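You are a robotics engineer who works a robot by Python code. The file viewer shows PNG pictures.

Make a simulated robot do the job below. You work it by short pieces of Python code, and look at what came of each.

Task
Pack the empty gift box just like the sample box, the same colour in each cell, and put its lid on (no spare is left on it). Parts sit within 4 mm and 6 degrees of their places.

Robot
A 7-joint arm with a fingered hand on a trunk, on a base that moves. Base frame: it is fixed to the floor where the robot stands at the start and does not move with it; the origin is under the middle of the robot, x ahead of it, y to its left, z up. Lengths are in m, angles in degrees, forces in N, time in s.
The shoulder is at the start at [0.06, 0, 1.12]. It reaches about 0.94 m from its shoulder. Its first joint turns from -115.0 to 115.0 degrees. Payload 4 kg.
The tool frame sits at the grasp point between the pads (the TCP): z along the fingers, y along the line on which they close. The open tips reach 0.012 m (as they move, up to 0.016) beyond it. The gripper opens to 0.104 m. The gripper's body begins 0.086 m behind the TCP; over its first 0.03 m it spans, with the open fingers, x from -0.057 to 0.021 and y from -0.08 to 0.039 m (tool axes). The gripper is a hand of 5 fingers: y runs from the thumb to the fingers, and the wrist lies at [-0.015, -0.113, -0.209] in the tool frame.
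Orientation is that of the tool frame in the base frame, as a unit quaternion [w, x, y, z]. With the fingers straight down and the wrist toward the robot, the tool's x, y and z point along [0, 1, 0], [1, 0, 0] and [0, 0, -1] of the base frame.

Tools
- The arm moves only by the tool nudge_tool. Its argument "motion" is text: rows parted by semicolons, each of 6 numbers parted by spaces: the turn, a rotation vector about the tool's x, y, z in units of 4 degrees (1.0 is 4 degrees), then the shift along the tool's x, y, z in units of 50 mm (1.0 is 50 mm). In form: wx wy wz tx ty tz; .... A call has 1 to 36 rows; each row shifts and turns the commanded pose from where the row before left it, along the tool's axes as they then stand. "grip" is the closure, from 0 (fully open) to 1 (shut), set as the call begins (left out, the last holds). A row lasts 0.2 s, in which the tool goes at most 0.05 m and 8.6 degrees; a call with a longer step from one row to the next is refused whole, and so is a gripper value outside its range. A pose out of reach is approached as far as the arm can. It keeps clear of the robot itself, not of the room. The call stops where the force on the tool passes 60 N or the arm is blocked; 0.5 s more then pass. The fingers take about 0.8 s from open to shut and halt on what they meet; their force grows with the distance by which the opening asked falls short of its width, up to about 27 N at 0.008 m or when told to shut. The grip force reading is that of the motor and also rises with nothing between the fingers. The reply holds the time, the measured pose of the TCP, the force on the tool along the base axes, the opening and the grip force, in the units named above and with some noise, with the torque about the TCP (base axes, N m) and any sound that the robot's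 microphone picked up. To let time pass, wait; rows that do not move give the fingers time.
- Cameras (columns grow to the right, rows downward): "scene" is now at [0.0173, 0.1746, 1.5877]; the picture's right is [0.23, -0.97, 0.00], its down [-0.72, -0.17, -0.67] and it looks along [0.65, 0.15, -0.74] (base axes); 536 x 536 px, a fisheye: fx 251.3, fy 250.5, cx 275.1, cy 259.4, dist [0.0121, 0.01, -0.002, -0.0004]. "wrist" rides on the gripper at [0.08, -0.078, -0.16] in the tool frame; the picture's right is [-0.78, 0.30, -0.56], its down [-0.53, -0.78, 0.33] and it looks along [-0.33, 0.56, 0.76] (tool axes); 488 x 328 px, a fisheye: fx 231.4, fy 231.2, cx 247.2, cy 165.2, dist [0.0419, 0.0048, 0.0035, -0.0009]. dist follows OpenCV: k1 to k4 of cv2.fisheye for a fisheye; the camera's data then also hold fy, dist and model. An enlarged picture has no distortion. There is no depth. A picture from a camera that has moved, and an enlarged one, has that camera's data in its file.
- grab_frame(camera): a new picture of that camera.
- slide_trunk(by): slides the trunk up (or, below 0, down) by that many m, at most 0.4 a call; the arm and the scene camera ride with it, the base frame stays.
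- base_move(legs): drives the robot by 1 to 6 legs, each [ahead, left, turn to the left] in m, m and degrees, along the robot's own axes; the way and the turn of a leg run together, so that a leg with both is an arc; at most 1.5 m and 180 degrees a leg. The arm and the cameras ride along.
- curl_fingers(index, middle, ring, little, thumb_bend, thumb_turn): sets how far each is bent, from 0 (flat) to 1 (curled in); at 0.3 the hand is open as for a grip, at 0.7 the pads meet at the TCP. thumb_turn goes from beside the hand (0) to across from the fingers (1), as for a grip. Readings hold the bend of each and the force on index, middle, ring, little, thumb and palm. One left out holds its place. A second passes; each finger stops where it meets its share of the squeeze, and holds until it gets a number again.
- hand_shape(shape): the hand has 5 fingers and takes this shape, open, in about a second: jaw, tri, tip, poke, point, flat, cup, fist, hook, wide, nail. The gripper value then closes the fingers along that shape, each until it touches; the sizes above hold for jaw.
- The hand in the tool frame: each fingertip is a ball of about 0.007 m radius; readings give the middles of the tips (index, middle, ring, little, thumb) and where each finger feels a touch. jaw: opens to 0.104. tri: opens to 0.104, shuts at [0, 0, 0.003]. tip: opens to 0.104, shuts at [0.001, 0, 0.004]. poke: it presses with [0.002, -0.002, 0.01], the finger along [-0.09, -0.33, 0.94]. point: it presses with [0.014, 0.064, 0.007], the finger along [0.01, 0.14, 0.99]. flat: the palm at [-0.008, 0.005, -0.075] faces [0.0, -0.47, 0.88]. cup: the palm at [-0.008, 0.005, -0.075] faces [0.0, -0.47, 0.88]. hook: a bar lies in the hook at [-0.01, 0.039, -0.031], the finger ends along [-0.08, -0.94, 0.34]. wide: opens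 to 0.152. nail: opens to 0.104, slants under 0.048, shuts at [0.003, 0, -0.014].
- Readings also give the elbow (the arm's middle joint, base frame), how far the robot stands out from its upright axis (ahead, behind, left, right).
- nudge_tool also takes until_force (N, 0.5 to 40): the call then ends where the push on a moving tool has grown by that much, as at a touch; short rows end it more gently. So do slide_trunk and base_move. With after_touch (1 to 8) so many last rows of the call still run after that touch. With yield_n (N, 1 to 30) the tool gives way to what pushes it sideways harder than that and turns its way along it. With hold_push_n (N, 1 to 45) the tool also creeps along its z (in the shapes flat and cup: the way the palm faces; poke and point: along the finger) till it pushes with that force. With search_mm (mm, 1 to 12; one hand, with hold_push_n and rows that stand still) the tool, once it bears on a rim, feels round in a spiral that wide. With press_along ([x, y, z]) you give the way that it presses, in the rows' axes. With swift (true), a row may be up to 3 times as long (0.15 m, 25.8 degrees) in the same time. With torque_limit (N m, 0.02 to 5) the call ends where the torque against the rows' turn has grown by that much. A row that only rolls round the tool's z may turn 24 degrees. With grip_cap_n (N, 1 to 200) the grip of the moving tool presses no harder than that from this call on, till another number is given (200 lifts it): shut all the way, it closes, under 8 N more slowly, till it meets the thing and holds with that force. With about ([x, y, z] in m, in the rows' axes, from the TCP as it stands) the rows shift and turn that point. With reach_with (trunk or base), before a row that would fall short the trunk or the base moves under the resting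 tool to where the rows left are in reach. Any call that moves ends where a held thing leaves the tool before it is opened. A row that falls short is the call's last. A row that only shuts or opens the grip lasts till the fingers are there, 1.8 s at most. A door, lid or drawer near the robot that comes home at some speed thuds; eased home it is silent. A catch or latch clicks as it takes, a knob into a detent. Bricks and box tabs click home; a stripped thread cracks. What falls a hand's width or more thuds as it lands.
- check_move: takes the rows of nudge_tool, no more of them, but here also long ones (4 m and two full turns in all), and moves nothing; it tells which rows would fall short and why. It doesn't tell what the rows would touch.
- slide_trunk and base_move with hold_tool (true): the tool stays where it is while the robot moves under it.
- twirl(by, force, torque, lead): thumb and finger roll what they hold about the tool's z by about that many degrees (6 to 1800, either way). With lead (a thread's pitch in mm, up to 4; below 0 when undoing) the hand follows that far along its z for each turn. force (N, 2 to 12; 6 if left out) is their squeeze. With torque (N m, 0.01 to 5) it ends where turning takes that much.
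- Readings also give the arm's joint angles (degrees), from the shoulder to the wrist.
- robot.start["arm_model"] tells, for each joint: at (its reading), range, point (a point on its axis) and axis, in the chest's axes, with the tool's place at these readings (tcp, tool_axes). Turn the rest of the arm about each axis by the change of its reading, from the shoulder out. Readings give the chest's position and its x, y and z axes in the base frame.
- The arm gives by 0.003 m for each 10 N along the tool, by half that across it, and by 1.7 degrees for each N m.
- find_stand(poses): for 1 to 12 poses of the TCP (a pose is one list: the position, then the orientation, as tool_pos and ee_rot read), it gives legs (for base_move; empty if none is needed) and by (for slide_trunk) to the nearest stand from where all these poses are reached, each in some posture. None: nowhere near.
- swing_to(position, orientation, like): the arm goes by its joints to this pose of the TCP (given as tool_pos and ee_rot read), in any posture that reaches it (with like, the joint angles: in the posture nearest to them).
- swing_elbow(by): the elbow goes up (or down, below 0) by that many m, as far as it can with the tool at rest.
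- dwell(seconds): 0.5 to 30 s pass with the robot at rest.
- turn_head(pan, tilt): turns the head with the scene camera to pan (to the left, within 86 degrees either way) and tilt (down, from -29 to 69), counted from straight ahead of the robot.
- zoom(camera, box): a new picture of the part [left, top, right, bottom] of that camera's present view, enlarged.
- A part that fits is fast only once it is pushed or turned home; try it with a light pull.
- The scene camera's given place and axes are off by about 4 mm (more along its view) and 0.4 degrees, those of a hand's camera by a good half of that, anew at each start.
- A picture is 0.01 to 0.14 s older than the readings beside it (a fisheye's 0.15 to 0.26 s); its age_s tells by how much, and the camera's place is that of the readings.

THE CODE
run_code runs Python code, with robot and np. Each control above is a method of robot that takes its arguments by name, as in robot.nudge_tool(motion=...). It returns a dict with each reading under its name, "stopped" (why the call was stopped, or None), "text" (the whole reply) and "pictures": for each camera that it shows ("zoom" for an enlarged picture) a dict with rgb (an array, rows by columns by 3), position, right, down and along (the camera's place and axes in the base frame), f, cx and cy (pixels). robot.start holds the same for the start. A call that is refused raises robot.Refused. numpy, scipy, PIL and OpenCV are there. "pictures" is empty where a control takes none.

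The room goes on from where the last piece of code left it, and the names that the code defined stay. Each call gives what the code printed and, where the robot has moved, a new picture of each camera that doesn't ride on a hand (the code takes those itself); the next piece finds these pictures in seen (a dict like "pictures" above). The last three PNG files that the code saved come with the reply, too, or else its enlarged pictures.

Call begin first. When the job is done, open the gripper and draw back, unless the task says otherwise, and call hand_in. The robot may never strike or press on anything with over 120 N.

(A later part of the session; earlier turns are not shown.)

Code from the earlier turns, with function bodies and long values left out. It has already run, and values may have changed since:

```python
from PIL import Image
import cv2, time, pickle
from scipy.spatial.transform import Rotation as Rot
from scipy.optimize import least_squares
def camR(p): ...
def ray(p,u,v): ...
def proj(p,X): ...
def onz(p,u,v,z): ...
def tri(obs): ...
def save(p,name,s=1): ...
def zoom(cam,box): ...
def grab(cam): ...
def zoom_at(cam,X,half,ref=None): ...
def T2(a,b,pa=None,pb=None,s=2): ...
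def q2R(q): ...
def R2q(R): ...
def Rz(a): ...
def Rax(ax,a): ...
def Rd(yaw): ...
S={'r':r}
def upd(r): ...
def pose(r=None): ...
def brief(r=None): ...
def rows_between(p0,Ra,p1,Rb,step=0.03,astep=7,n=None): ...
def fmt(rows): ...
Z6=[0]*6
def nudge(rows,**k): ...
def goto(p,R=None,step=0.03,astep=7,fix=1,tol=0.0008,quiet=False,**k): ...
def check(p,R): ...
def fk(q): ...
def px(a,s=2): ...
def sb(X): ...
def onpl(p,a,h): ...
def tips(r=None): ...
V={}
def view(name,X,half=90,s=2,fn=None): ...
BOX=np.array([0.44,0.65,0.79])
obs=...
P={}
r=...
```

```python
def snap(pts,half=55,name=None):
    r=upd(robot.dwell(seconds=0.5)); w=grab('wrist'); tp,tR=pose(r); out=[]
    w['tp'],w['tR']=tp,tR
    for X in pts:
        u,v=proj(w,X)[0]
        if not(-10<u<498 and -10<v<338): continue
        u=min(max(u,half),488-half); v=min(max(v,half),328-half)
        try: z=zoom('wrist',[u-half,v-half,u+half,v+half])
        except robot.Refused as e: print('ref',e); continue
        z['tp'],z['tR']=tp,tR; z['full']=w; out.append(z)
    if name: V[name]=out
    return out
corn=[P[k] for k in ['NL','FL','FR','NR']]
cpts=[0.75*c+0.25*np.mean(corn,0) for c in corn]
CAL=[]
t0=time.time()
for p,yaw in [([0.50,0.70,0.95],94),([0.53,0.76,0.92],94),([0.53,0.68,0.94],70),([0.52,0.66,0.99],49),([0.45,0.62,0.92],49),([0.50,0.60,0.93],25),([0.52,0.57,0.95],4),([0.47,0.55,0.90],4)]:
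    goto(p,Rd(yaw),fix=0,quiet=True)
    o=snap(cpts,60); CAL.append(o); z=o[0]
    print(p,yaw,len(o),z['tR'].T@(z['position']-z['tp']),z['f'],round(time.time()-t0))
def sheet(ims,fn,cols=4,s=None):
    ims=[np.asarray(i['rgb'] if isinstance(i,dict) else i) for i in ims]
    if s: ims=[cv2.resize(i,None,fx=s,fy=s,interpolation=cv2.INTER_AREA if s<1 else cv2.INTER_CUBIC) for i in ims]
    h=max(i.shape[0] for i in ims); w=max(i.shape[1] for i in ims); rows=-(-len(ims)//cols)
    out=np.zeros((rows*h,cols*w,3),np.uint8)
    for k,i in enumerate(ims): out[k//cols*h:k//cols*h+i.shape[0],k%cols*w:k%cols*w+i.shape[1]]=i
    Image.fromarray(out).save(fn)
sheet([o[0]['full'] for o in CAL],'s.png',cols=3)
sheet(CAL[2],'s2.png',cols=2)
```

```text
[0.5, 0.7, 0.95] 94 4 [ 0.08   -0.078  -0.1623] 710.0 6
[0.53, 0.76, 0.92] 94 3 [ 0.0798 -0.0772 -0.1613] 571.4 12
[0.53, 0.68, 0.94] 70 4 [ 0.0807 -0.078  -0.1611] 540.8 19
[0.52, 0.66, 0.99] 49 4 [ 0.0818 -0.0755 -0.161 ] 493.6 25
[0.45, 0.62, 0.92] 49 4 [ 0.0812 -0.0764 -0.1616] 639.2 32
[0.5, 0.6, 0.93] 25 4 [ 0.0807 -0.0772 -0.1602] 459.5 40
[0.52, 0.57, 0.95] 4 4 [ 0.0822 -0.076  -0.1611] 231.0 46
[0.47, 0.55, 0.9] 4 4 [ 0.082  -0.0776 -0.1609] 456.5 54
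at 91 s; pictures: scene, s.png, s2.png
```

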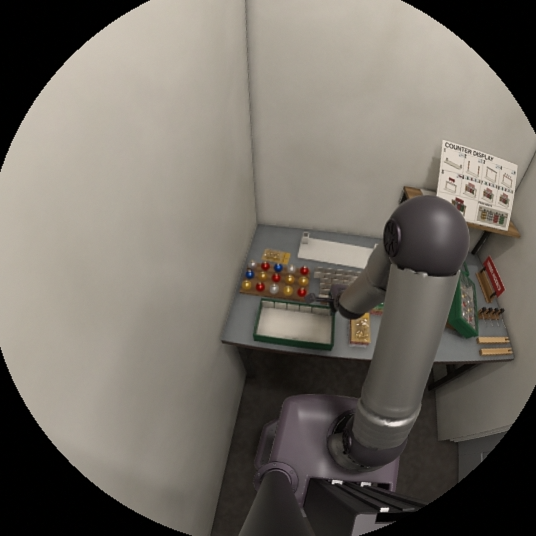

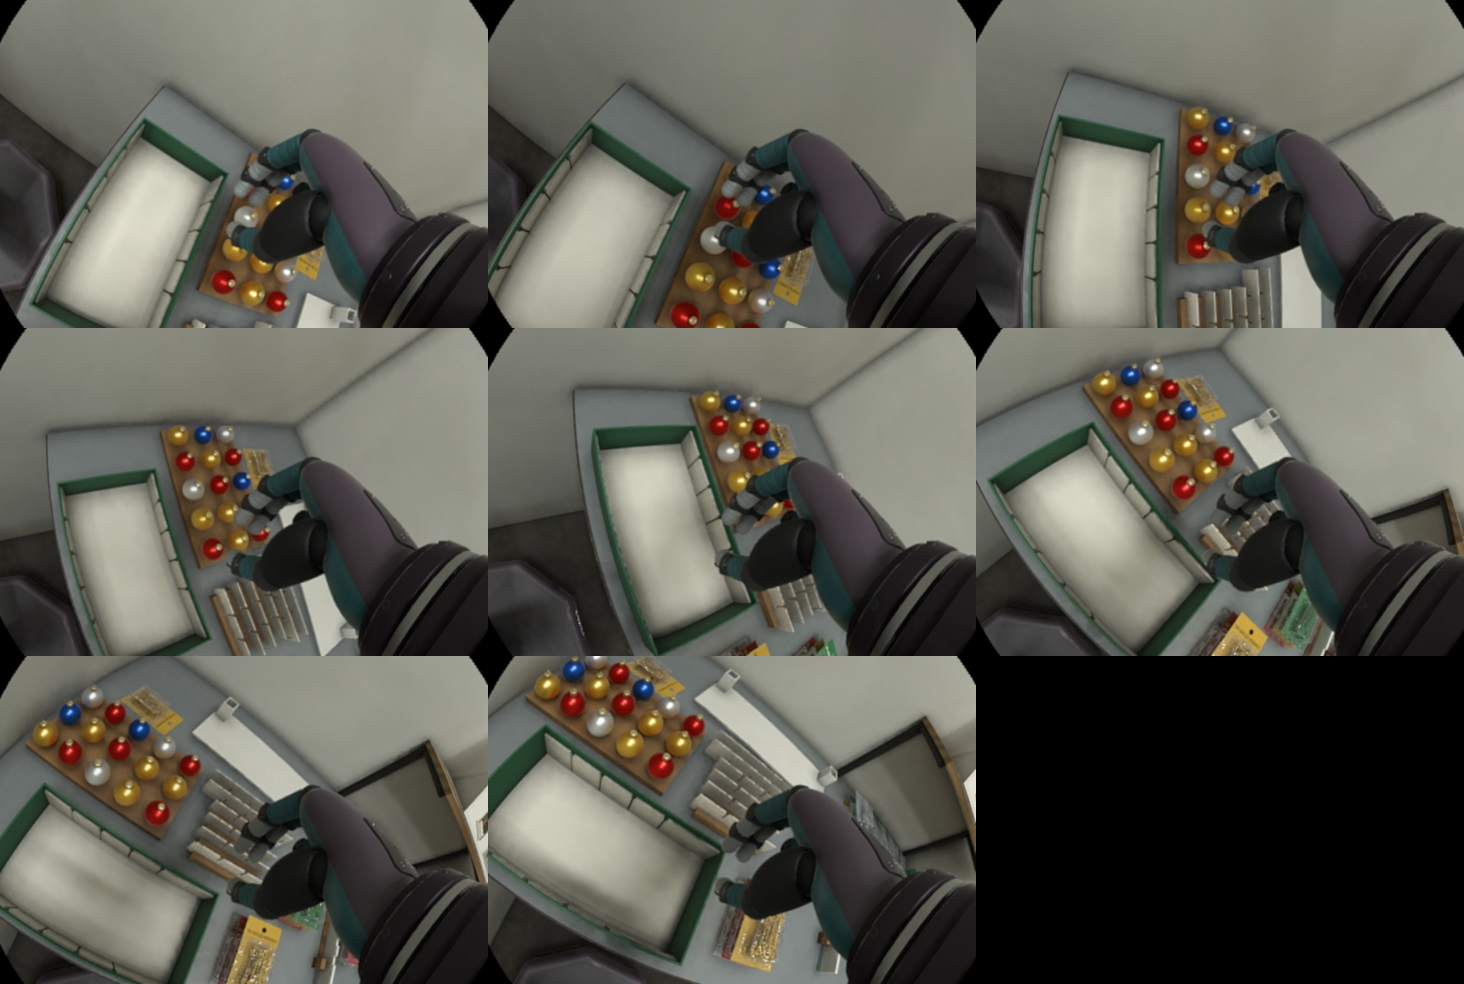

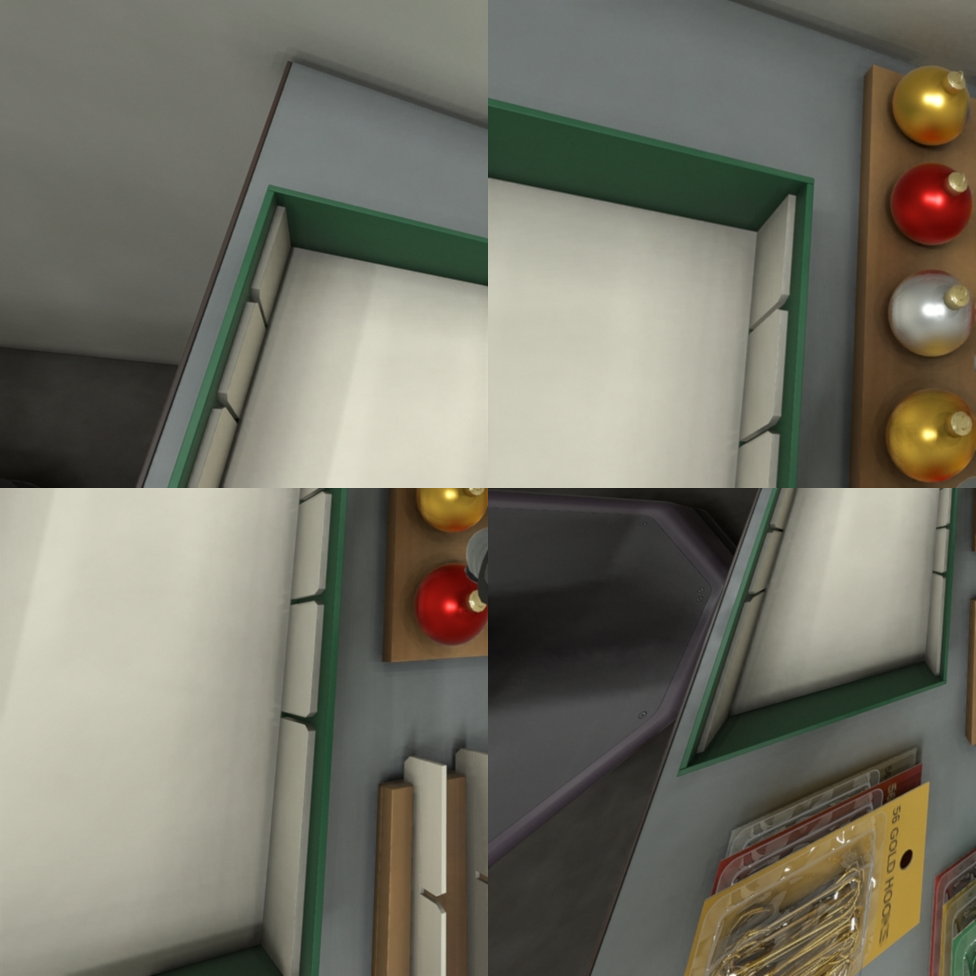

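```python
from scipy.ndimage import map_coordinates, gaussian_filter
def feat(p,kind):
    key='_f'+kind
    if key not in p:
        a=p['rgb'].astype(float)
        if kind=='green': f=(a[...,1]-0.5*(a[...,0]+a[...,2]))
        elif kind=='lum': f=a.mean(2)
        elif kind=='red': f=a[...,0]
        elif kind=='blue': f=a[...,2]
        elif kind=='yel': f=0.5*(a[...,0]+a[...,1])-a[...,2]
        p[key]=gaussian_filter(f,0.7)
    return p[key]
def withpose(p,pos,R):
    q=dict(p); q['position']=np.array(pos); q['right'],q['down'],q['along']=R[:,0],R[:,1],R[:,2]; return q
def corr(p,d):
    R=camR(p); return withpose(p,np.array(p['position'])+R@d[:3],R@Rot.from_rotvec(d[3:6]).as_matrix())
def edge_pts(p,pc,A,B,inside,kind,sgn,search,n=24,thr=2.0,t0=0.04,t1=0.96):
    # sgn>0: feature higher on the side of 'inside' direction (3D vector)
    f=feat(p,kind); H,W=f.shape; out=[]
    A=np.array(A);B=np.array(B); ts=np.linspace(t0,t1,n); X=A+ts[:,None]*(B-A)
    c=(X-pc['position'])@camR(pc)
    uv=proj(pc,X); d=proj(pc,X+(B-A)*1e-3)-uv; d/=np.linalg.norm(d,axis=1)[:,None]; nn=np.c_[-d[:,1],d[:,0]]
    ins=proj(pc,X+np.array(inside)*1e-3)-uv; nn*=np.sign((nn*ins).sum(1))[:,None]
    s=np.arange(-search,search+.01,0.25)
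    for i in range(n):
        if c[i,2]<0.02: continue
        u=uv[i]
        if not(search+2<u[0]<W-search-3 and search+2<u[1]<H-search-3): continue
        pr=np.mean([map_coordinates(f,[u[1]+s*nn[i,1]+k*d[i,1],u[0]+s*nn[i,0]+k*d[i,0]],order=1) for k in(-2,-1,0,1,2)],0)
        g=np.gradient(gaussian_filter(pr,1.5),0.25)*sgn; j=int(np.argmax(g))
        if j<2 or j>len(s)-3 or g[j]<thr: continue
        den=g[j-1]-2*g[j]+g[j+1]; o=0.5*(g[j-1]-g[j+1])/den if den<0 else 0
        out.append(u+(s[j]+o*0.25)*nn[i])
    return np.array(out).reshape(-1,2)
def rays_cam(p,uv):
    uv=np.asarray(uv,float)
    if p.get('model') and 'fish' in str(p['model']):
        K=np.array([[p['f'],0,p['cx']],[0,p['fy'],p['cy']],[0,0,1.]])
        x=cv2.fisheye.undistortPoints(uv.reshape(-1,1,2),K,np.array(p['dist'],float))[:,0]
    else: x=np.c_[(uv[:,0]-p['cx'])/p['f'],(uv[:,1]-p['cy'])/p.get('fy',p['f'])]
    d=np.c_[x,np.ones(len(x))]; return d/np.linalg.norm(d,axis=1)[:,None]
def line_res(pos,R,dc,A,B):
    n=np.cross(A-pos,B-pos); n/=np.linalg.norm(n); return (dc@R.T)@n*1000  # mrad
# box frame: u along the long side toward hook end (-y), v toward far wall (+x), origin at centre on the table
def boxT(b):
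    a=b[3]; u=np.array([np.sin(a),-np.cos(a),0]); v=np.array([np.cos(a),np.sin(a),0]); return np.array(b[:3]),np.c_[u,v,[0,0,1.]]
def box_edges(b,dm):
    o,Rb=boxT(b); L,Wd,H,t,fl,li=dm; f=lambda *x:o+Rb@np.array(x); E={}
    for s in(1,-1):
        E['ol%d'%s]=(f(-L/2,s*Wd/2,H),f(L/2,s*Wd/2,H),-s*Rb[:,1],'green',1,('in',s*Rb[:,1]))
        E['os%d'%s]=(f(s*L/2,-Wd/2,H),f(s*L/2,Wd/2,H),-s*Rb[:,0],'green',1,('in',s*Rb[:,0]))
        E['fs%d'%s]=(f(s*(L/2-t),-Wd/2+0.01,fl),f(s*(L/2-t),Wd/2-0.01,fl),s*Rb[:,0],'green',1,('in',s*Rb[:,0]))
        E['bs%d'%s]=(f(s*L/2,-Wd/2,0),f(s*L/2,Wd/2,0),np.array([0,0,1.]),'green',1,('out',s*Rb[:,0]))
    return E
def vis(e,pos):
    m,nv=e[5]; d=(pos-e[0])@nv
    return d<-0.005 if m=='in' else d>0.03
cen=np.mean(corn,0); b0=np.array([cen[0],cen[1],0.767,np.radians(3.5)]); dm0=np.array([0.2765,0.151,0.052,0.002,0.002,0.004])
def poseA(z,d,mode):
    if mode=='cam': R=camR(z); pos=np.array(z['position'])
    else:
        R=z['tR']@RC0; pos=z['tp']+z['tR']@np.array([0.08,-0.078,-0.16])
    return pos+R@d[:3],R@Rot.from_rotvec(d[3:6]).as_matrix()
allz=[z for o in CAL for z in o]
RC0=Rot.from_matrix([z['tR'].T@camR(z) for z in allz]).mean().as_matrix()
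def calib(mode):
    x=np.r_[b0,dm0[:3],0.002,np.zeros(6)]
    for search in(12,6,3):
        M=[]; E=box_edges(x[:4],np.r_[x[4:8],0.002,0.004])
        for iv,o in enumerate(CAL):
          for z in o:
            pos,R=poseA(z,x[8:],mode); pc=withpose(z,pos,R)
            for k,e in E.items():
                if vis(e,pos):
                    uv=edge_pts(z,pc,*e[:5],search,n=30)
                    if len(uv)>2: M.append((z,k,rays_cam(z,uv),iv))
        def res(x):
            E=box_edges(x[:4],np.r_[x[4:8],0.002,0.004])
            return np.concatenate([line_res(*poseA(z,x[8:],mode),dc,E[k][0],E[k][1]) for z,k,dc,iv in M]+[(x[7:8]-0.002)*3000,x[8:11]*300,x[11:]*100])
        s=least_squares(res,x,loss='soft_l1',f_scale=0.7,x_scale=0.001); x=s.x
        print(mode,search,len(s.fun),'med',np.median(abs(s.fun)).round(3),'p90',np.percentile(abs(s.fun),90).round(2),x[:3],np.degrees(x[3]).round(2),x[4:8],x[8:11]*1000,np.degrees(x[11:]))
    return x,M
xc,Mc=calib('cam'); xt,Mt=calib('tool')
```

```text
cam 12 1506 med 0.8 p90 2.32 [0.4467 0.6614 0.7521] 3.92 [0.2816 0.1547 0.0568 0.0025] [-4.7413 -1.1108  5.4667] [-0.0827 -0.2982 -0.3601]
cam 6 1543 med 0.81 p90 2.23 [0.4467 0.6614 0.7531] 3.93 [0.2815 0.1547 0.0566 0.0026] [-4.3031 -1.4205  4.8304] [-0.0824 -0.2987 -0.3719]
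cam 3 1564 med 0.812 p90 2.21 [0.4467 0.6614 0.7524] 3.93 [0.2815 0.1547 0.0567 0.0026] [-4.6736 -1.1641  5.3403] [-0.0781 -0.2976 -0.3671]
tool 12 1462 med 0.641 p90 1.97 [0.4442 0.6608 0.8049] 4.34 [0.2755 0.1515 0.0539 0.003 ] [ 18.271  -14.7431 -30.4887] [ 0.52   -0.2443 -0.512 ]
tool 6 1543 med 0.722 p90 1.95 [0.4442 0.6608 0.8023] 4.35 [0.2756 0.1516 0.055  0.0026] [ 17.6069 -14.5282 -29.3892] [ 0.4854 -0.2758 -0.5428]
tool 3 1541 med 0.701 p90 1.87 [0.4442 0.6608 0.8018] 4.37 [0.2755 0.1515 0.055  0.0026] [ 17.1103 -14.5559 -28.9865] [ 0.4638 -0.2552 -0.5867]
at 91 s; pictures: none, as the robot has not moved
```

```python
zc=RC0.T@np.array([0,0,1.])
def calib2(mode,M,x):
    def res(x):
        E=box_edges(x[:4],np.r_[x[4:8],0.002,0.004])
        return np.concatenate([line_res(*poseA(z,x[8:],mode),dc,E[k][0],E[k][1]) for z,k,dc,iv in M]+[[x[8:11]@zc*1e5],x[8:11]*300,x[11:]*100])
    x=x.copy(); dz=x[8:11]@zc; x[8:11]-=dz*zc; x[2]+=dz
    s=least_squares(res,x,loss='soft_l1',f_scale=0.7,x_scale=0.001); x=s.x
    print(mode,'med',np.median(abs(s.fun)).round(3),x[:3],np.degrees(x[3]).round(2),x[4:8],RC0@x[8:11]*1000,np.degrees(x[11:]))
    for v in range(len(CAL)):
        Mv=[m for m in M if m[3]==v]
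        def r2(y):
            E=box_edges(x[:4]+y,np.r_[x[4:8],0.002,0.004])
            return np.concatenate([line_res(*poseA(z,x[8:],mode),dc,E[k][0],E[k][1]) for z,k,dc,iv in Mv])
        s=least_squares(r2,np.zeros(4),loss='soft_l1',f_scale=0.5,x_scale=0.001)
        print(v,(s.x[:3]*1000).round(2),np.degrees(s.x[3]).round(2),'med',np.median(abs(s.fun)).round(2),sorted(set(m[1] for m in Mv)))
    return x
xc=calib2('cam',Mc,xc); xt=calib2('tool',Mt,xt)
```

```text
cam med 0.822 [0.4467 0.6614 0.759 ] 3.95 [0.2814 0.1546 0.0565 0.0026] [2.4537 2.4654 0.    ] [-0.0649 -0.3045 -0.3737]
0 [-0.01  0.32  0.67] -0.07 med 0.14 ['fs-1', 'ol-1', 'ol1', 'os-1', 'os1']
1 [ 0.08 -0.2   0.36] -0.0 med 0.24 ['fs-1', 'ol-1', 'ol1', 'os-1', 'os1']
2 [-0.46 -0.66  0.22] 0.0 med 0.21 ['fs-1', 'fs1', 'ol-1', 'ol1', 'os-1', 'os1']
3 [0.04 0.13 0.51] 0.01 med 0.12 ['fs-1', 'ol-1', 'ol1', 'os-1', 'os1']
4 [-0.83  0.08  0.24] 0.01 med 0.17 ['fs-1', 'ol1', 'os-1', 'os1']
5 [ 0.34 -0.63 -0.56] -0.01 med 0.16 ['fs-1', 'ol-1', 'ol1', 'os-1', 'os1']
6 [-0.19  0.47 -0.68] 0.12 med 0.22 ['fs-1', 'fs1', 'ol-1', 'ol1', 'os-1', 'os1']
7 [ 0.13 -0.16 -0.13] 0.02 med 0.21 ['fs-1', 'fs1', 'ol-1', 'ol1', 'os-1', 'os1']
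tool med 0.68 [0.4443 0.6607 0.7652] 4.35 [0.2766 0.1521 0.0541 0.0031] [ 4.19    0.2009 -0.0001] [ 0.4353 -0.2384 -0.5757]
0 [-0.44 -0.06 -0.02] -0.2 med 0.16 ['fs-1', 'ol-1', 'ol1', 'os-1', 'os1']
1 [-0.03  0.14 -0.33] -0.1 med 0.22 ['fs-1', 'ol-1', 'ol1', 'os-1', 'os1']
2 [ 0.38 -0.18  0.42] 0.08 med 0.12 ['fs-1', 'ol-1', 'ol1', 'os-1', 'os1']
3 [ 0.23 -0.95  1.16] 0.03 med 0.3 ['fs-1', 'ol-1', 'ol1', 'os-1', 'os1']
4 [-1.05  0.18  0.53] 0.08 med 0.16 ['fs-1', 'ol1', 'os-1', 'os1']
5 [-0.07 -0.04  0.3 ] 0.09 med 0.1 ['fs-1', 'ol-1', 'ol1', 'os-1', 'os1']
6 [-0.26  0.43 -0.56] 0.05 med 0.26 ['fs-1', 'fs1', 'ol-1', 'ol1', 'os-1', 'os1']
7 [ 0.24 -0.4  -0.26] -0.06 med 0.22 ['fs-1', 'fs1', 'ol-1', 'ol1', 'os-1', 'os1']
at 91 s; pictures: none, as the robot has not moved
```

```python
for o,(p,yaw) in zip(CAL,[([0.50,0.70,0.95],94),([0.53,0.76,0.92],94),([0.53,0.68,0.94],70),([0.52,0.66,0.99],49),([0.45,0.62,0.92],49),([0.50,0.60,0.93],25),([0.52,0.57,0.95],4),([0.47,0.55,0.90],4)]):
    z=o[0]; Rc=camR(z)@RC0.T
    tc=z['position']-Rc@np.array([0.0811,-0.077,-0.1612])
    print(np.round(np.degrees(Rot.from_matrix(Rd(yaw).T@z['tR']).as_rotvec()),2),np.round(np.degrees(Rot.from_matrix(Rd(yaw).T@Rc).as_rotvec()),2),np.round((z['tp']-p)*1000,1),np.round((tc-p)*1000,1))
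# repeatability of small moves
p,R=pose()
for i in range(6):
    r=nudge([[0,0,0,0,0,0.04*(-1)**i]]); w=grab('wrist'); pp,RR=pose(); Rc=camR(w)@RC0.T
    print(pp,r['ee_rot'],w['position']-Rc@np.array([0.0811,-0.077,-0.1612]),np.round(np.degrees(Rot.from_matrix(RR.T@Rc).as_rotvec()),2))
```

```text
[0.1  0.35 0.33] [0.06 0.25 0.23] [-0.7  0.7 -0.6] [0.6 0.  0.7]
[ 0.   -0.11 -0.36] [ 0.1  -0.28 -0.43] [-2.   0.6 -0.4] [-0.3  0.4 -0.2]
[-0.13 -0.09  0.17] [-0.16 -0.07  0.26] [1.  0.3 1.2] [ 1.1 -0.9  1.1]
[ 0.    0.   -0.14] [-0.04  0.03 -0.13] [ 0.6 -2.3  1.6] [ 1.  -0.6  1.4]
[-0.11  0.04 -0.25] [ 0.04  0.14 -0.14] [-0.4  1.6 -1.4] [-0.6  1.8 -1.4]
[ 0.25 -0.03  0.35] [0.16 0.04 0.44] [-0.6  0.1  0. ] [-0.5 -0.2 -1. ]
[-0.41  0.23 -0.13] [-0.41  0.19 -0.2 ] [-0.7  1.1 -1. ] [ 0.3  2.3 -1. ]
[ 0.16  0.01 -0.05] [ 0.13  0.04 -0.13] [ 1.4 -2.3  0.9] [ 1.  -1.3  0.6]
[0.4711 0.5482 0.8984] [-0.002, 0.682, 0.732, -0.002] [0.4725 0.5483 0.8986] [-0.17  0.05 -0.06]
[0.4717 0.5493 0.9011] [-0.001, 0.682, 0.732, -0.001] [0.4712 0.5492 0.9007] [ 0.04  0.05 -0.1 ]
[0.472  0.5489 0.899 ] [-0.001, 0.682, 0.732, -0.001] [0.4714 0.5488 0.8984] [-0.05  0.   -0.05]
[0.4713 0.5496 0.9021] [-0.001, 0.682, 0.732, -0.001] [0.4703 0.5505 0.8998] [ 0.09  0.05 -0.03]
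[0.4717 0.5477 0.8994] [-0.001, 0.682, 0.732, -0.001] [0.4725 0.549  0.8993] [ 0.02  0.07 -0.03]
[0.4716 0.5501 0.9009] [-0.001, 0.682, 0.732, -0.001] [0.4713 0.5489 0.902 ] [-0.05  0.13 -0.04]
at 95 s; pictures: scene
```

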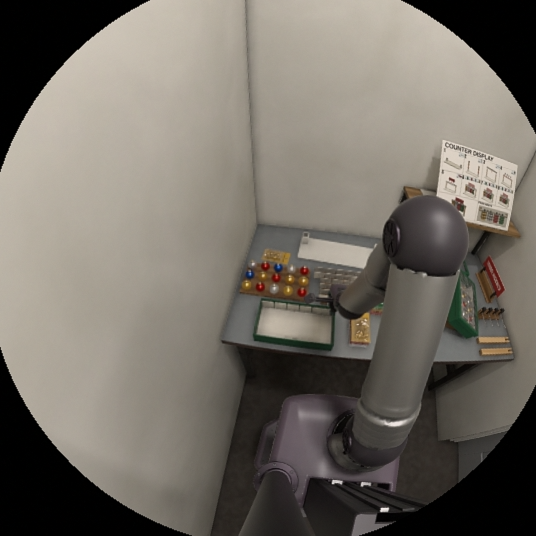

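```python
K={'p':pose()[0],'R':pose()[1],'v':0.5**2}
def kreset():
    K['p'],K['R']=pose(); K['v']=0.5**2
def kupd(r):
    p,R=pose(r); g=K['v']/(K['v']+0.5**2); inn=p-K['p']; dv=Rot.from_matrix(K['R'].T@R).as_rotvec()
    K['inn']=(inn*1000,np.degrees(dv))
    if np.linalg.norm(inn)>0.004 or np.linalg.norm(dv)>np.radians(1.2): g=1;K['v']=0.25;K['jump']=True
    else: K['v']*=(1-g);K['jump']=False
    K['p']=K['p']+g*inn; K['R']=K['R']@Rot.from_rotvec(g*dv).as_matrix()
def nudge(rows,filt=True,**k):
    r=upd(robot.nudge_tool(motion=fmt(rows),**k)); dist=0
    for w_ in rows:
        w_=np.array(w_,float); K['p']=K['p']+K['R']@w_[3:]*0.05; K['R']=K['R']@Rot.from_rotvec(np.radians(w_[:3]*4)).as_matrix(); dist+=np.linalg.norm(w_[3:])*50+np.linalg.norm(w_[:3])*4
    K['v']+=0.03**2+(0.001*dist)**2
    if r['stopped'] or 'hold_push_n' in k or 'yield_n' in k: kreset()
    elif dist>0 and filt: kupd(r)
    return r
def goto(p,R=None,step=0.03,astep=7,quiet=False,**k):
    p=np.array(p,float); R=K['R'] if R is None else R
    rows=rows_between(K['p'],K['R'],p,R,step,astep)
    while rows:
        r=nudge(rows[:36],**k); rows=rows[36:]
        if r['stopped']:
            print('STOPPED',r['stopped']); brief(); return r
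    if not quiet: brief()
    return r
def mv(d,**k): return goto(K['p']+np.array(d,float),**k)
def snap(pts,half=55,name=None,dw=0.5):
    if dw: r=upd(robot.dwell(seconds=dw))
    w=grab('wrist'); out=[]
    ex={'tp':K['p'].copy(),'tR':K['R'].copy(),'mp':pose()[0],'mR':pose()[1]}; w.update(ex)
    for X in pts:
        u,v=proj(w,X)[0]
        if not(-10<u<498 and -10<v<338): continue
        u=min(max(u,half),488-half); v=min(max(v,half),328-half)
        try: z=zoom('wrist',[u-half,v-half,u+half,v+half])
        except robot.Refused as e: print('ref',e); continue
        z.update(ex); z['full']=w; out.append(z)
    S['w']=w
    if name: V[name]=out
    return out
CAL2=[];SP=[]
for p,R in [([0.47,0.55,0.90],Rd(4)),([0.52,0.57,0.99],Rd(4)),([0.46,0.58,0.93],Rax([0,1,0],15)@Rd(10)),([0.47,0.62,0.89],Rd(35)),([0.46,0.64,0.92],Rax([0,1,0],20)@Rd(60)),([0.50,0.66,1.02],Rd(60)),([0.48,0.66,0.89],Rd(94)),([0.48,0.70,0.92],Rax([1,0,0],-15)@Rd(94)),([0.52,0.78,0.92],Rd(94)),([0.48,0.68,0.98],Rd(94))]:
    goto(p,R,quiet=True); o=snap(cpts,60); CAL2.append(o); SP.append((np.array(p),R))
    print(p,len(o),K['inn'][0].round(1),K['inn'][1].round(2),K['jump'],S['r']['chest position'])
```

```text
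[0.47, 0.55, 0.9] 4 [-1.5 -1.5  1.6] [ 0.16  0.01 -0.05] False [0.0017, 0.4637, 1.1396]
[0.52, 0.57, 0.99] 4 [ 1.7 -0.9 -0.8] [ 0.32  0.01 -0.05] False [0.0016, 0.4639, 1.1396]
[0.46, 0.58, 0.93] 4 [ 1.4  1.5 -0.9] [ 0.09 -0.09 -0.05] False [0.0017, 0.4638, 1.1396]
[0.47, 0.62, 0.89] 4 [ 0.6 -1.8 -0. ] [-0.21 -0.41  0.44] False [0.0018, 0.4635, 1.1396]
[0.46, 0.64, 0.92] 4 [-1.4 -1.1  0.8] [ 0.13 -0.23  0.29] False [0.0021, 0.4633, 1.1396]
[0.5, 0.66, 1.02] 4 [-0.7 -0.8 -0. ] [ 0.22 -0.06  0.27] False [0.0018, 0.4634, 1.1396]
[0.48, 0.66, 0.89] 4 [ 0.2 -1.4 -1.5] [ 0.12 -0.11 -0.01] False [0.0011, 0.4633, 1.1408]
[0.48, 0.7, 0.92] 4 [ 0.4 -0.6 -1.5] [-0.28  0.12 -0.29] False [0.0016, 0.4651, 1.1407]
[0.52, 0.78, 0.92] 2 [0.6 1.8 1.7] [ 0.   -0.   -0.01] False [0.0019, 0.4652, 1.1407]
[0.48, 0.68, 0.98] 4 [ 0.2  0.1 -0.2] [-0.11 -0.12 -0.01] False [0.0015, 0.4646, 1.1407]
at 114 s; pictures: scene, 231_zoom.png, 232_zoom.png, 233_zoom.png
```

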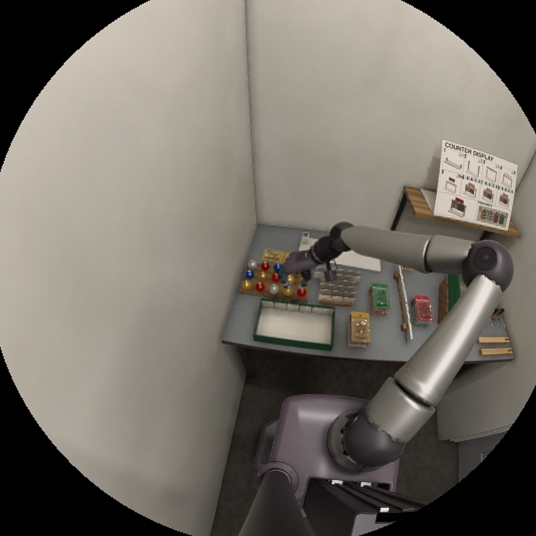

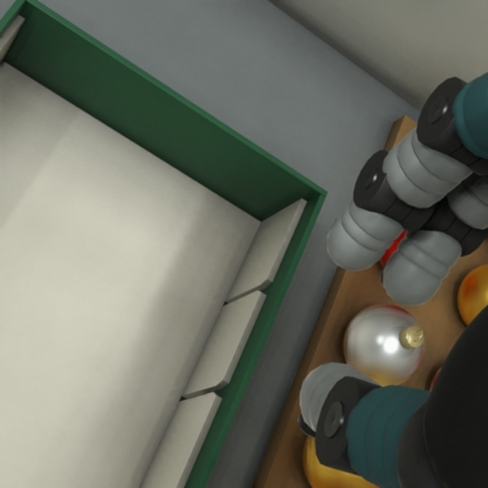

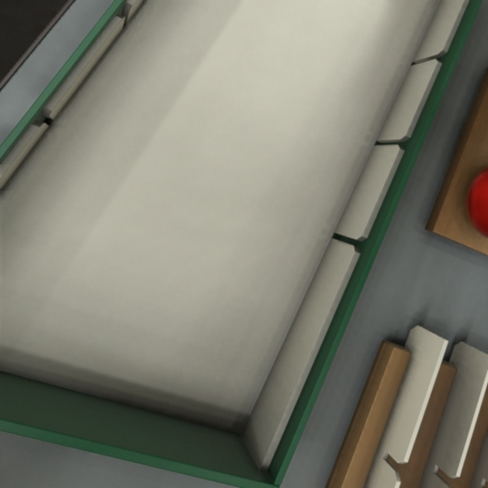

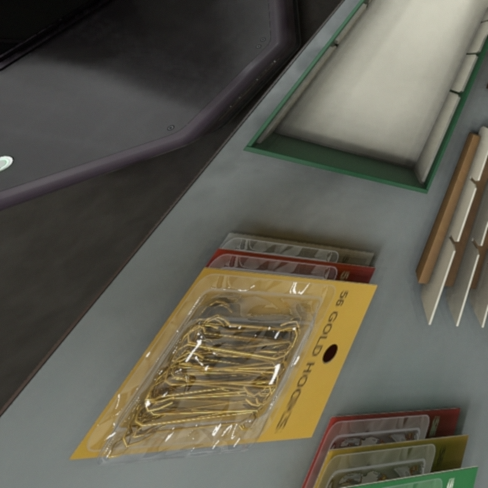

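```python
for o in CAL:
    for z in o: z['mp'],z['mR']=z['tp'],z['tR']
ALL=CAL+CAL2
allz=[o[0] for o in ALL]
RC0=Rot.from_matrix([z['mR'].T@camR(z) for z in allz]).mean().as_matrix()
PC0=np.mean([z['mR'].T@(z['position']-z['mp']) for z in allz],0); print(PC0)
def toolpose(z):
    if 'ap' not in z:
        Rc=camR(z)@RC0.T; R=Rot.from_matrix([Rc,z['mR']]).mean().as_matrix()
        z['ap']=0.5*(z['mp']+np.array(z['position'])-R@PC0); z['aR']=R
    return z['ap'],z['aR']
def poseA(z,d,mode='avg'):
    if mode=='cam': R=camR(z); pos=np.array(z['position'])
    else:
        tp,tR={'avg':toolpose(z),'tool':(z['mp'],z['mR'])}[mode]; R=tR@RC0; pos=tp+tR@PC0
    return pos+R@d[:3],R@Rot.from_rotvec(d[3:6]).as_matrix()
def collect(x,views,search):
    M=[]; E=box_edges(x[:4],np.r_[x[4:8],0.002,0.004])
    for iv,o in enumerate(views):
      for z in o:
        pos,R=poseA(z,x[8:14]); pc=withpose(z,pos,R)
        for k,e in E.items():
            if vis(e,pos):
                uv=edge_pts(z,pc,*e[:5],search,n=30)
                if len(uv)>2: M.append((z,k,rays_cam(z,uv),iv))
    return M
def bundle(M,x,nv,mode='avg'):
    def res(y):
        E=box_edges(y[:4],np.r_[y[4:8],0.002,0.004]); out=[]; dv=y[14:].reshape(-1,6)
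        for z,k,dc,iv in M:
            pos,R=poseA(z,y[8:14],mode); out.append(line_res(pos+dv[iv,:3],R@Rot.from_rotvec(dv[iv,3:]).as_matrix(),dc,E[k][0],E[k][1])/1.0)
        e=np.concatenate(out); e=np.sign(e)*np.sqrt(2*0.16*(np.sqrt(1+e*e/0.16)-1))
        return np.r_[e,y[8:11]/0.0025,y[11:14]/0.005,(dv[:,:3]/0.0004).ravel(),(dv[:,3:]/0.001).ravel()]
    s=least_squares(res,np.r_[x[:14],np.zeros(6*nv)],x_scale=0.001,max_nfev=12); y=s.x
    C=np.linalg.inv(s.jac.T@s.jac); sd=np.sqrt(np.diag(C))[:14]*1000
    print(mode,'cost',round(s.cost,1),y[:3],np.degrees(y[3]).round(2),y[4:8],RC0@y[8:11]*1000,np.degrees(y[11:14]),'\n sd',sd.round(2),'view rms',(y[14:].reshape(-1,6).std(0)*1000).round(2))
    return y
x=(xc+xt)/2
M=collect(x,ALL,10); y=bundle(M,x,len(ALL)); M=collect(y,ALL,5); y=bundle(M,y,len(ALL))
```

```text
[ 0.081  -0.0771 -0.1613]
avg cost 202.6 [0.4455 0.6612 0.7613] 3.78 [0.2798 0.1538 0.0566 0.0023] [ 2.9303  0.7535 -0.7316] [ 0.0188 -0.1432 -0.1547] 
 sd [0.21 0.21 1.17 2.02 0.58 0.32 0.25 0.1  0.55 0.37 0.78 1.15 0.79 1.63] view rms [0.31 0.29 0.46 0.53 0.51 0.64]
avg cost 155.3 [0.4456 0.6612 0.7614] 3.78 [0.2798 0.1538 0.0566 0.0023] [ 2.9246  0.7365 -0.7299] [ 0.0188 -0.1405 -0.1499] 
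 sd [0.21 0.21 1.17 2.02 0.58 0.32 0.25 0.1  0.55 0.37 0.78 1.15 0.79 1.62] view rms [0.31 0.29 0.46 0.53 0.52 0.66]
at 114 s; pictures: none, as the robot has not moved
```

```python
DC=y[8:14].copy(); B=y[:4].copy(); DM=np.r_[y[4:8],0.002,0.004]; ZT=B[2]
def cp(z):
    pos,R=poseA(z,DC); return withpose(z,pos,R)
def planeview(pc,o,e1,e2,r1,r2,res=0.00025,grid=0.01,lab=True):
    a=np.arange(r1[0],r1[1],res); b=np.arange(r2[1],r2[0],-res); Aa,Bb=np.meshgrid(a,b)
    X=np.array(o)+Aa.reshape(-1,1)*np.array(e1)+Bb.reshape(-1,1)*np.array(e2)
    uv=proj(pc,X).reshape(len(b),len(a),2).astype(np.float32)
    im=cv2.remap(pc['rgb'],uv[...,0],uv[...,1],cv2.INTER_CUBIC)
    if grid:
        im=np.ascontiguousarray(im)
        for g in np.arange(np.ceil(r1[0]/grid),r1[1]/grid)*grid:
            i=int(round((g-r1[0])/res)); cv2.line(im,(i,0),(i,8),(255,0,255),1); cv2.putText(im,'%d'%round(g*1000),(i-10,20),0,0.35,(255,0,255),1)
            for h in np.arange(np.ceil(r2[0]/grid),r2[1]/grid)*grid:
                j=int(round((r2[1]-h)/res)); cv2.circle(im,(i,j),1,(255,0,255),-1)
        for h in np.arange(np.ceil(r2[0]/grid),r2[1]/grid)*grid:
            j=int(round((r2[1]-h)/res)); cv2.putText(im,'%d'%round(h*1000),(2,j+4),0,0.35,(255,0,255),1)
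    return im
ob,RB=boxT(B); U,Vv,Zz=RB.T
def bx(u,v,h): return ob+RB@np.array([u,v,h])
goto([0.40,0.60,0.90],Rax([0,1,0],-10)@Rd(25))
o=snap([bx(-0.1,0.07,0.02),bx(-0.02,0.07,0.02),bx(0.06,0.07,0.02)],45)
ims=[planeview(cp(z),bx(0,0.0705,0),U,Zz,(-0.15,0.15),(-0.01,0.065),0.0002) for z in o]
sheet(ims,'s.png',cols=1); sheet(o,'s2.png',cols=3)
```

```text
t116 p [0.4011 0.6    0.9   ] yaw 25.1 z [ 0.171  0.002 -0.985] F [0.3, 0.6, -0.2] T [0.02, 0.0, -0.04] w 0.0198 gf 0.1 ff [0.0, 0.1, 0.1, 0.1, 0.0, 0.0] stop None
at 117 s; pictures: scene, s.png, s2.png
```

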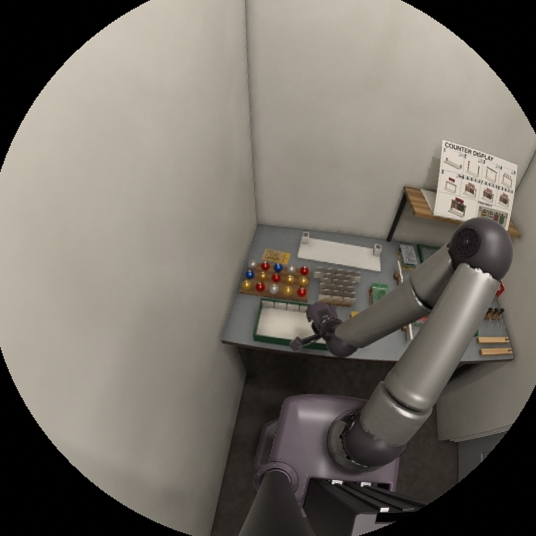

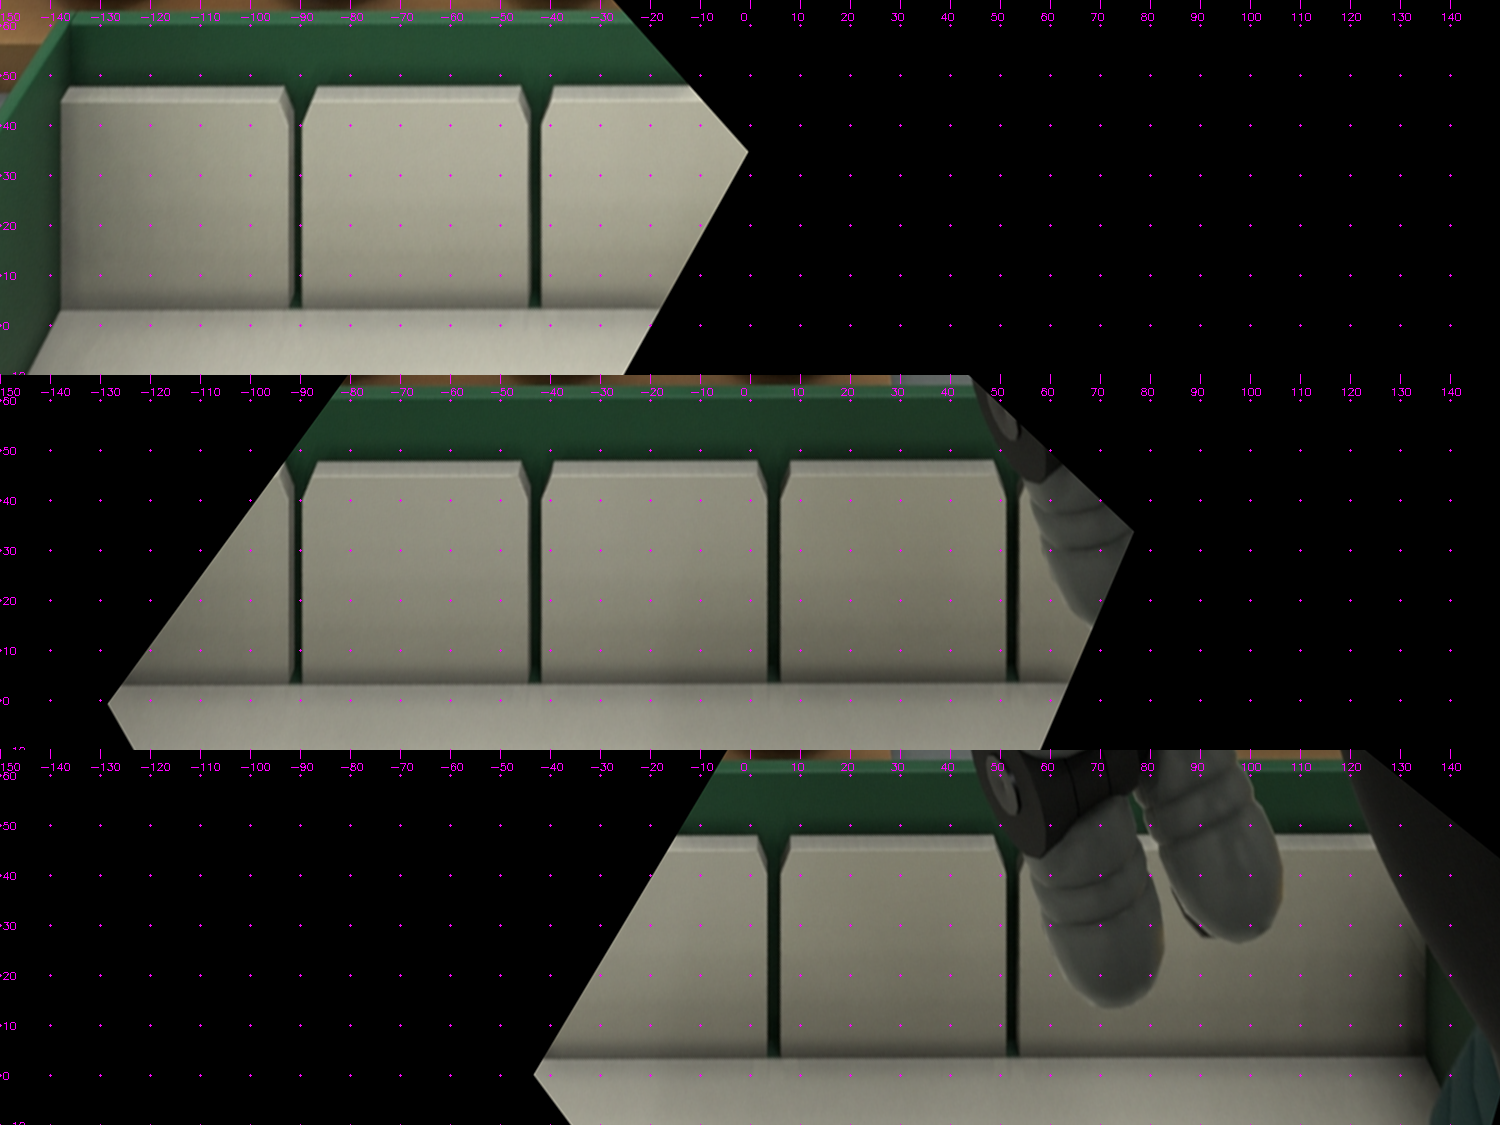

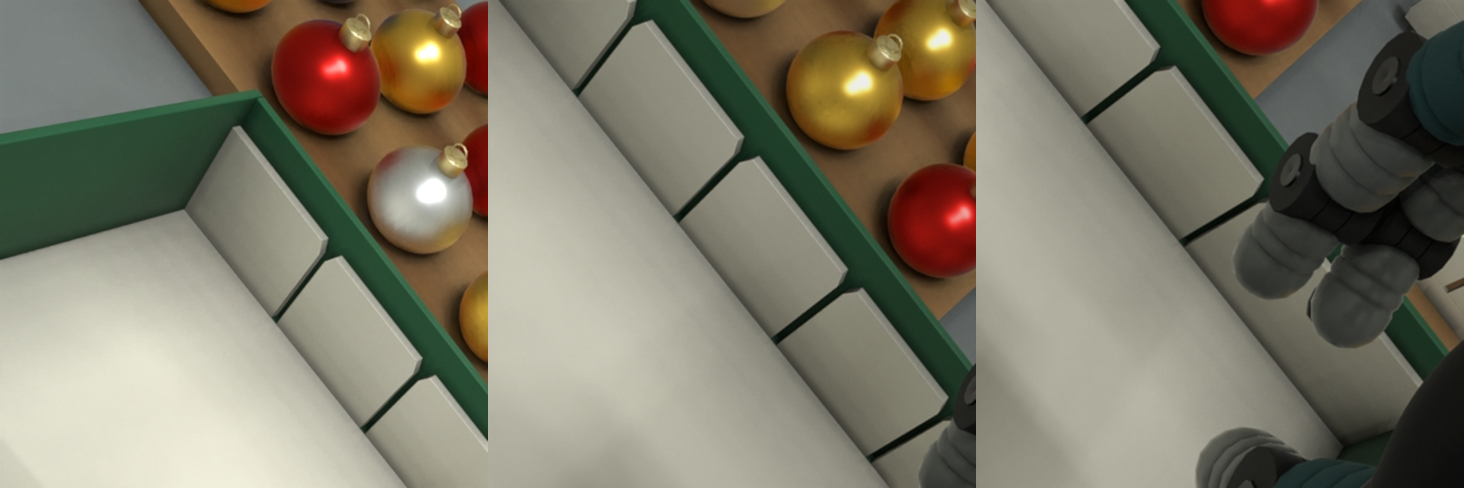

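```python
SLOT=[-0.0904,-0.0424,0.0056,0.0536]
RK=np.array([0.65,0.52,0.79])
rp=[[0.62,0.57,0.79],[0.62,0.47,0.79],[0.70,0.58,0.79],[0.70,0.46,0.79]]
goto([0.50,0.58,0.93],Rd(4),quiet=True)
goto([0.53,0.44,0.90],Rd(4)); snap(rp,45,'r0')
goto([0.69,0.42,0.90],Rd(4)); snap(rp,45,'r1')
goto([0.72,0.54,0.92],Rd(60)); snap(rp,45,'r2')
def topview(zs,c,h,r1,r2,res=0.00025,e1=None,e2=None,grid=0.01):
    e1=U if e1 is None else e1; e2=Vv if e2 is None else e2
    out=None
    for z in [zs[0]['full']]+sorted(zs,key=lambda z:z['f']):
        pc=cp(z); o=np.array([c[0],c[1],h])
        im=planeview(pc,o,e1,e2,r1,r2,res,0)
        pm=dict(pc); pm['rgb']=np.full(pc['rgb'].shape[:2],255,np.uint8); m=planeview(pm,o,e1,e2,r1,r2,res,0)>250
        m=cv2.erode(m.astype(np.uint8),np.ones((5,5)))>0
        if out is None: out=im
        else: out[m]=im[m]
    return addgrid(out,r1,r2,res,grid)
def addgrid(im,r1,r2,res,grid):
    im=np.ascontiguousarray(im)
    if not grid: return im
    for g in np.arange(np.ceil(r1[0]/grid),r1[1]/grid)*grid:
        i=int(round((g-r1[0])/res)); cv2.putText(im,'%d'%round(g*1000),(i-10,12),0,0.35,(255,0,255),1)
        for h in np.arange(np.ceil(r2[0]/grid),r2[1]/grid)*grid:
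            j=int(round((r2[1]-h)/res)); cv2.circle(im,(i,j),1,(255,0,255),-1)
    for h in np.arange(np.ceil(r2[0]/grid),r2[1]/grid)*grid:
        j=int(round((r2[1]-h)/res)); cv2.putText(im,'%d'%round(h*1000),(2,j+4),0,0.35,(255,0,255),1)
    return im
for i,n in enumerate(['r0','r1','r2']):
    Image.fromarray(topview(V[n],RK,0.806,(-0.12,0.12),(-0.10,0.10),0.00025)).save(f'z{i}.png')
```

```text
t120 p [0.5299 0.4416 0.8994] yaw 4.0 z [ 0.  0. -1.] F [-0.4, 0.4, 0.4] T [0.01, 0.01, 0.0] w 0.0198 gf 0.1 ff [0.0, 0.0, 0.1, 0.0, 0.1, 0.0] stop None
t122 p [0.6911 0.4207 0.8996] yaw 4.0 z [ 0.  0. -1.] F [-0.4, 0.1, 0.4] T [0.01, 0.0, 0.0] w 0.0198 gf 0.0 ff [0.1, 0.1, 0.0, 0.0, 0.0, 0.0] stop None
t125 p [0.7174 0.5379 0.9197] yaw 59.9 z [ 0.002 -0.009 -1.   ] F [-0.3, 0.3, -0.1] T [0.0, 0.01, -0.06] w 0.0198 gf 0.0 ff [0.0, 0.0, 0.0, 0.0, 0.0, 0.0] stop None
at 126 s; pictures: scene, z0.png, z1.png, z2.png
```

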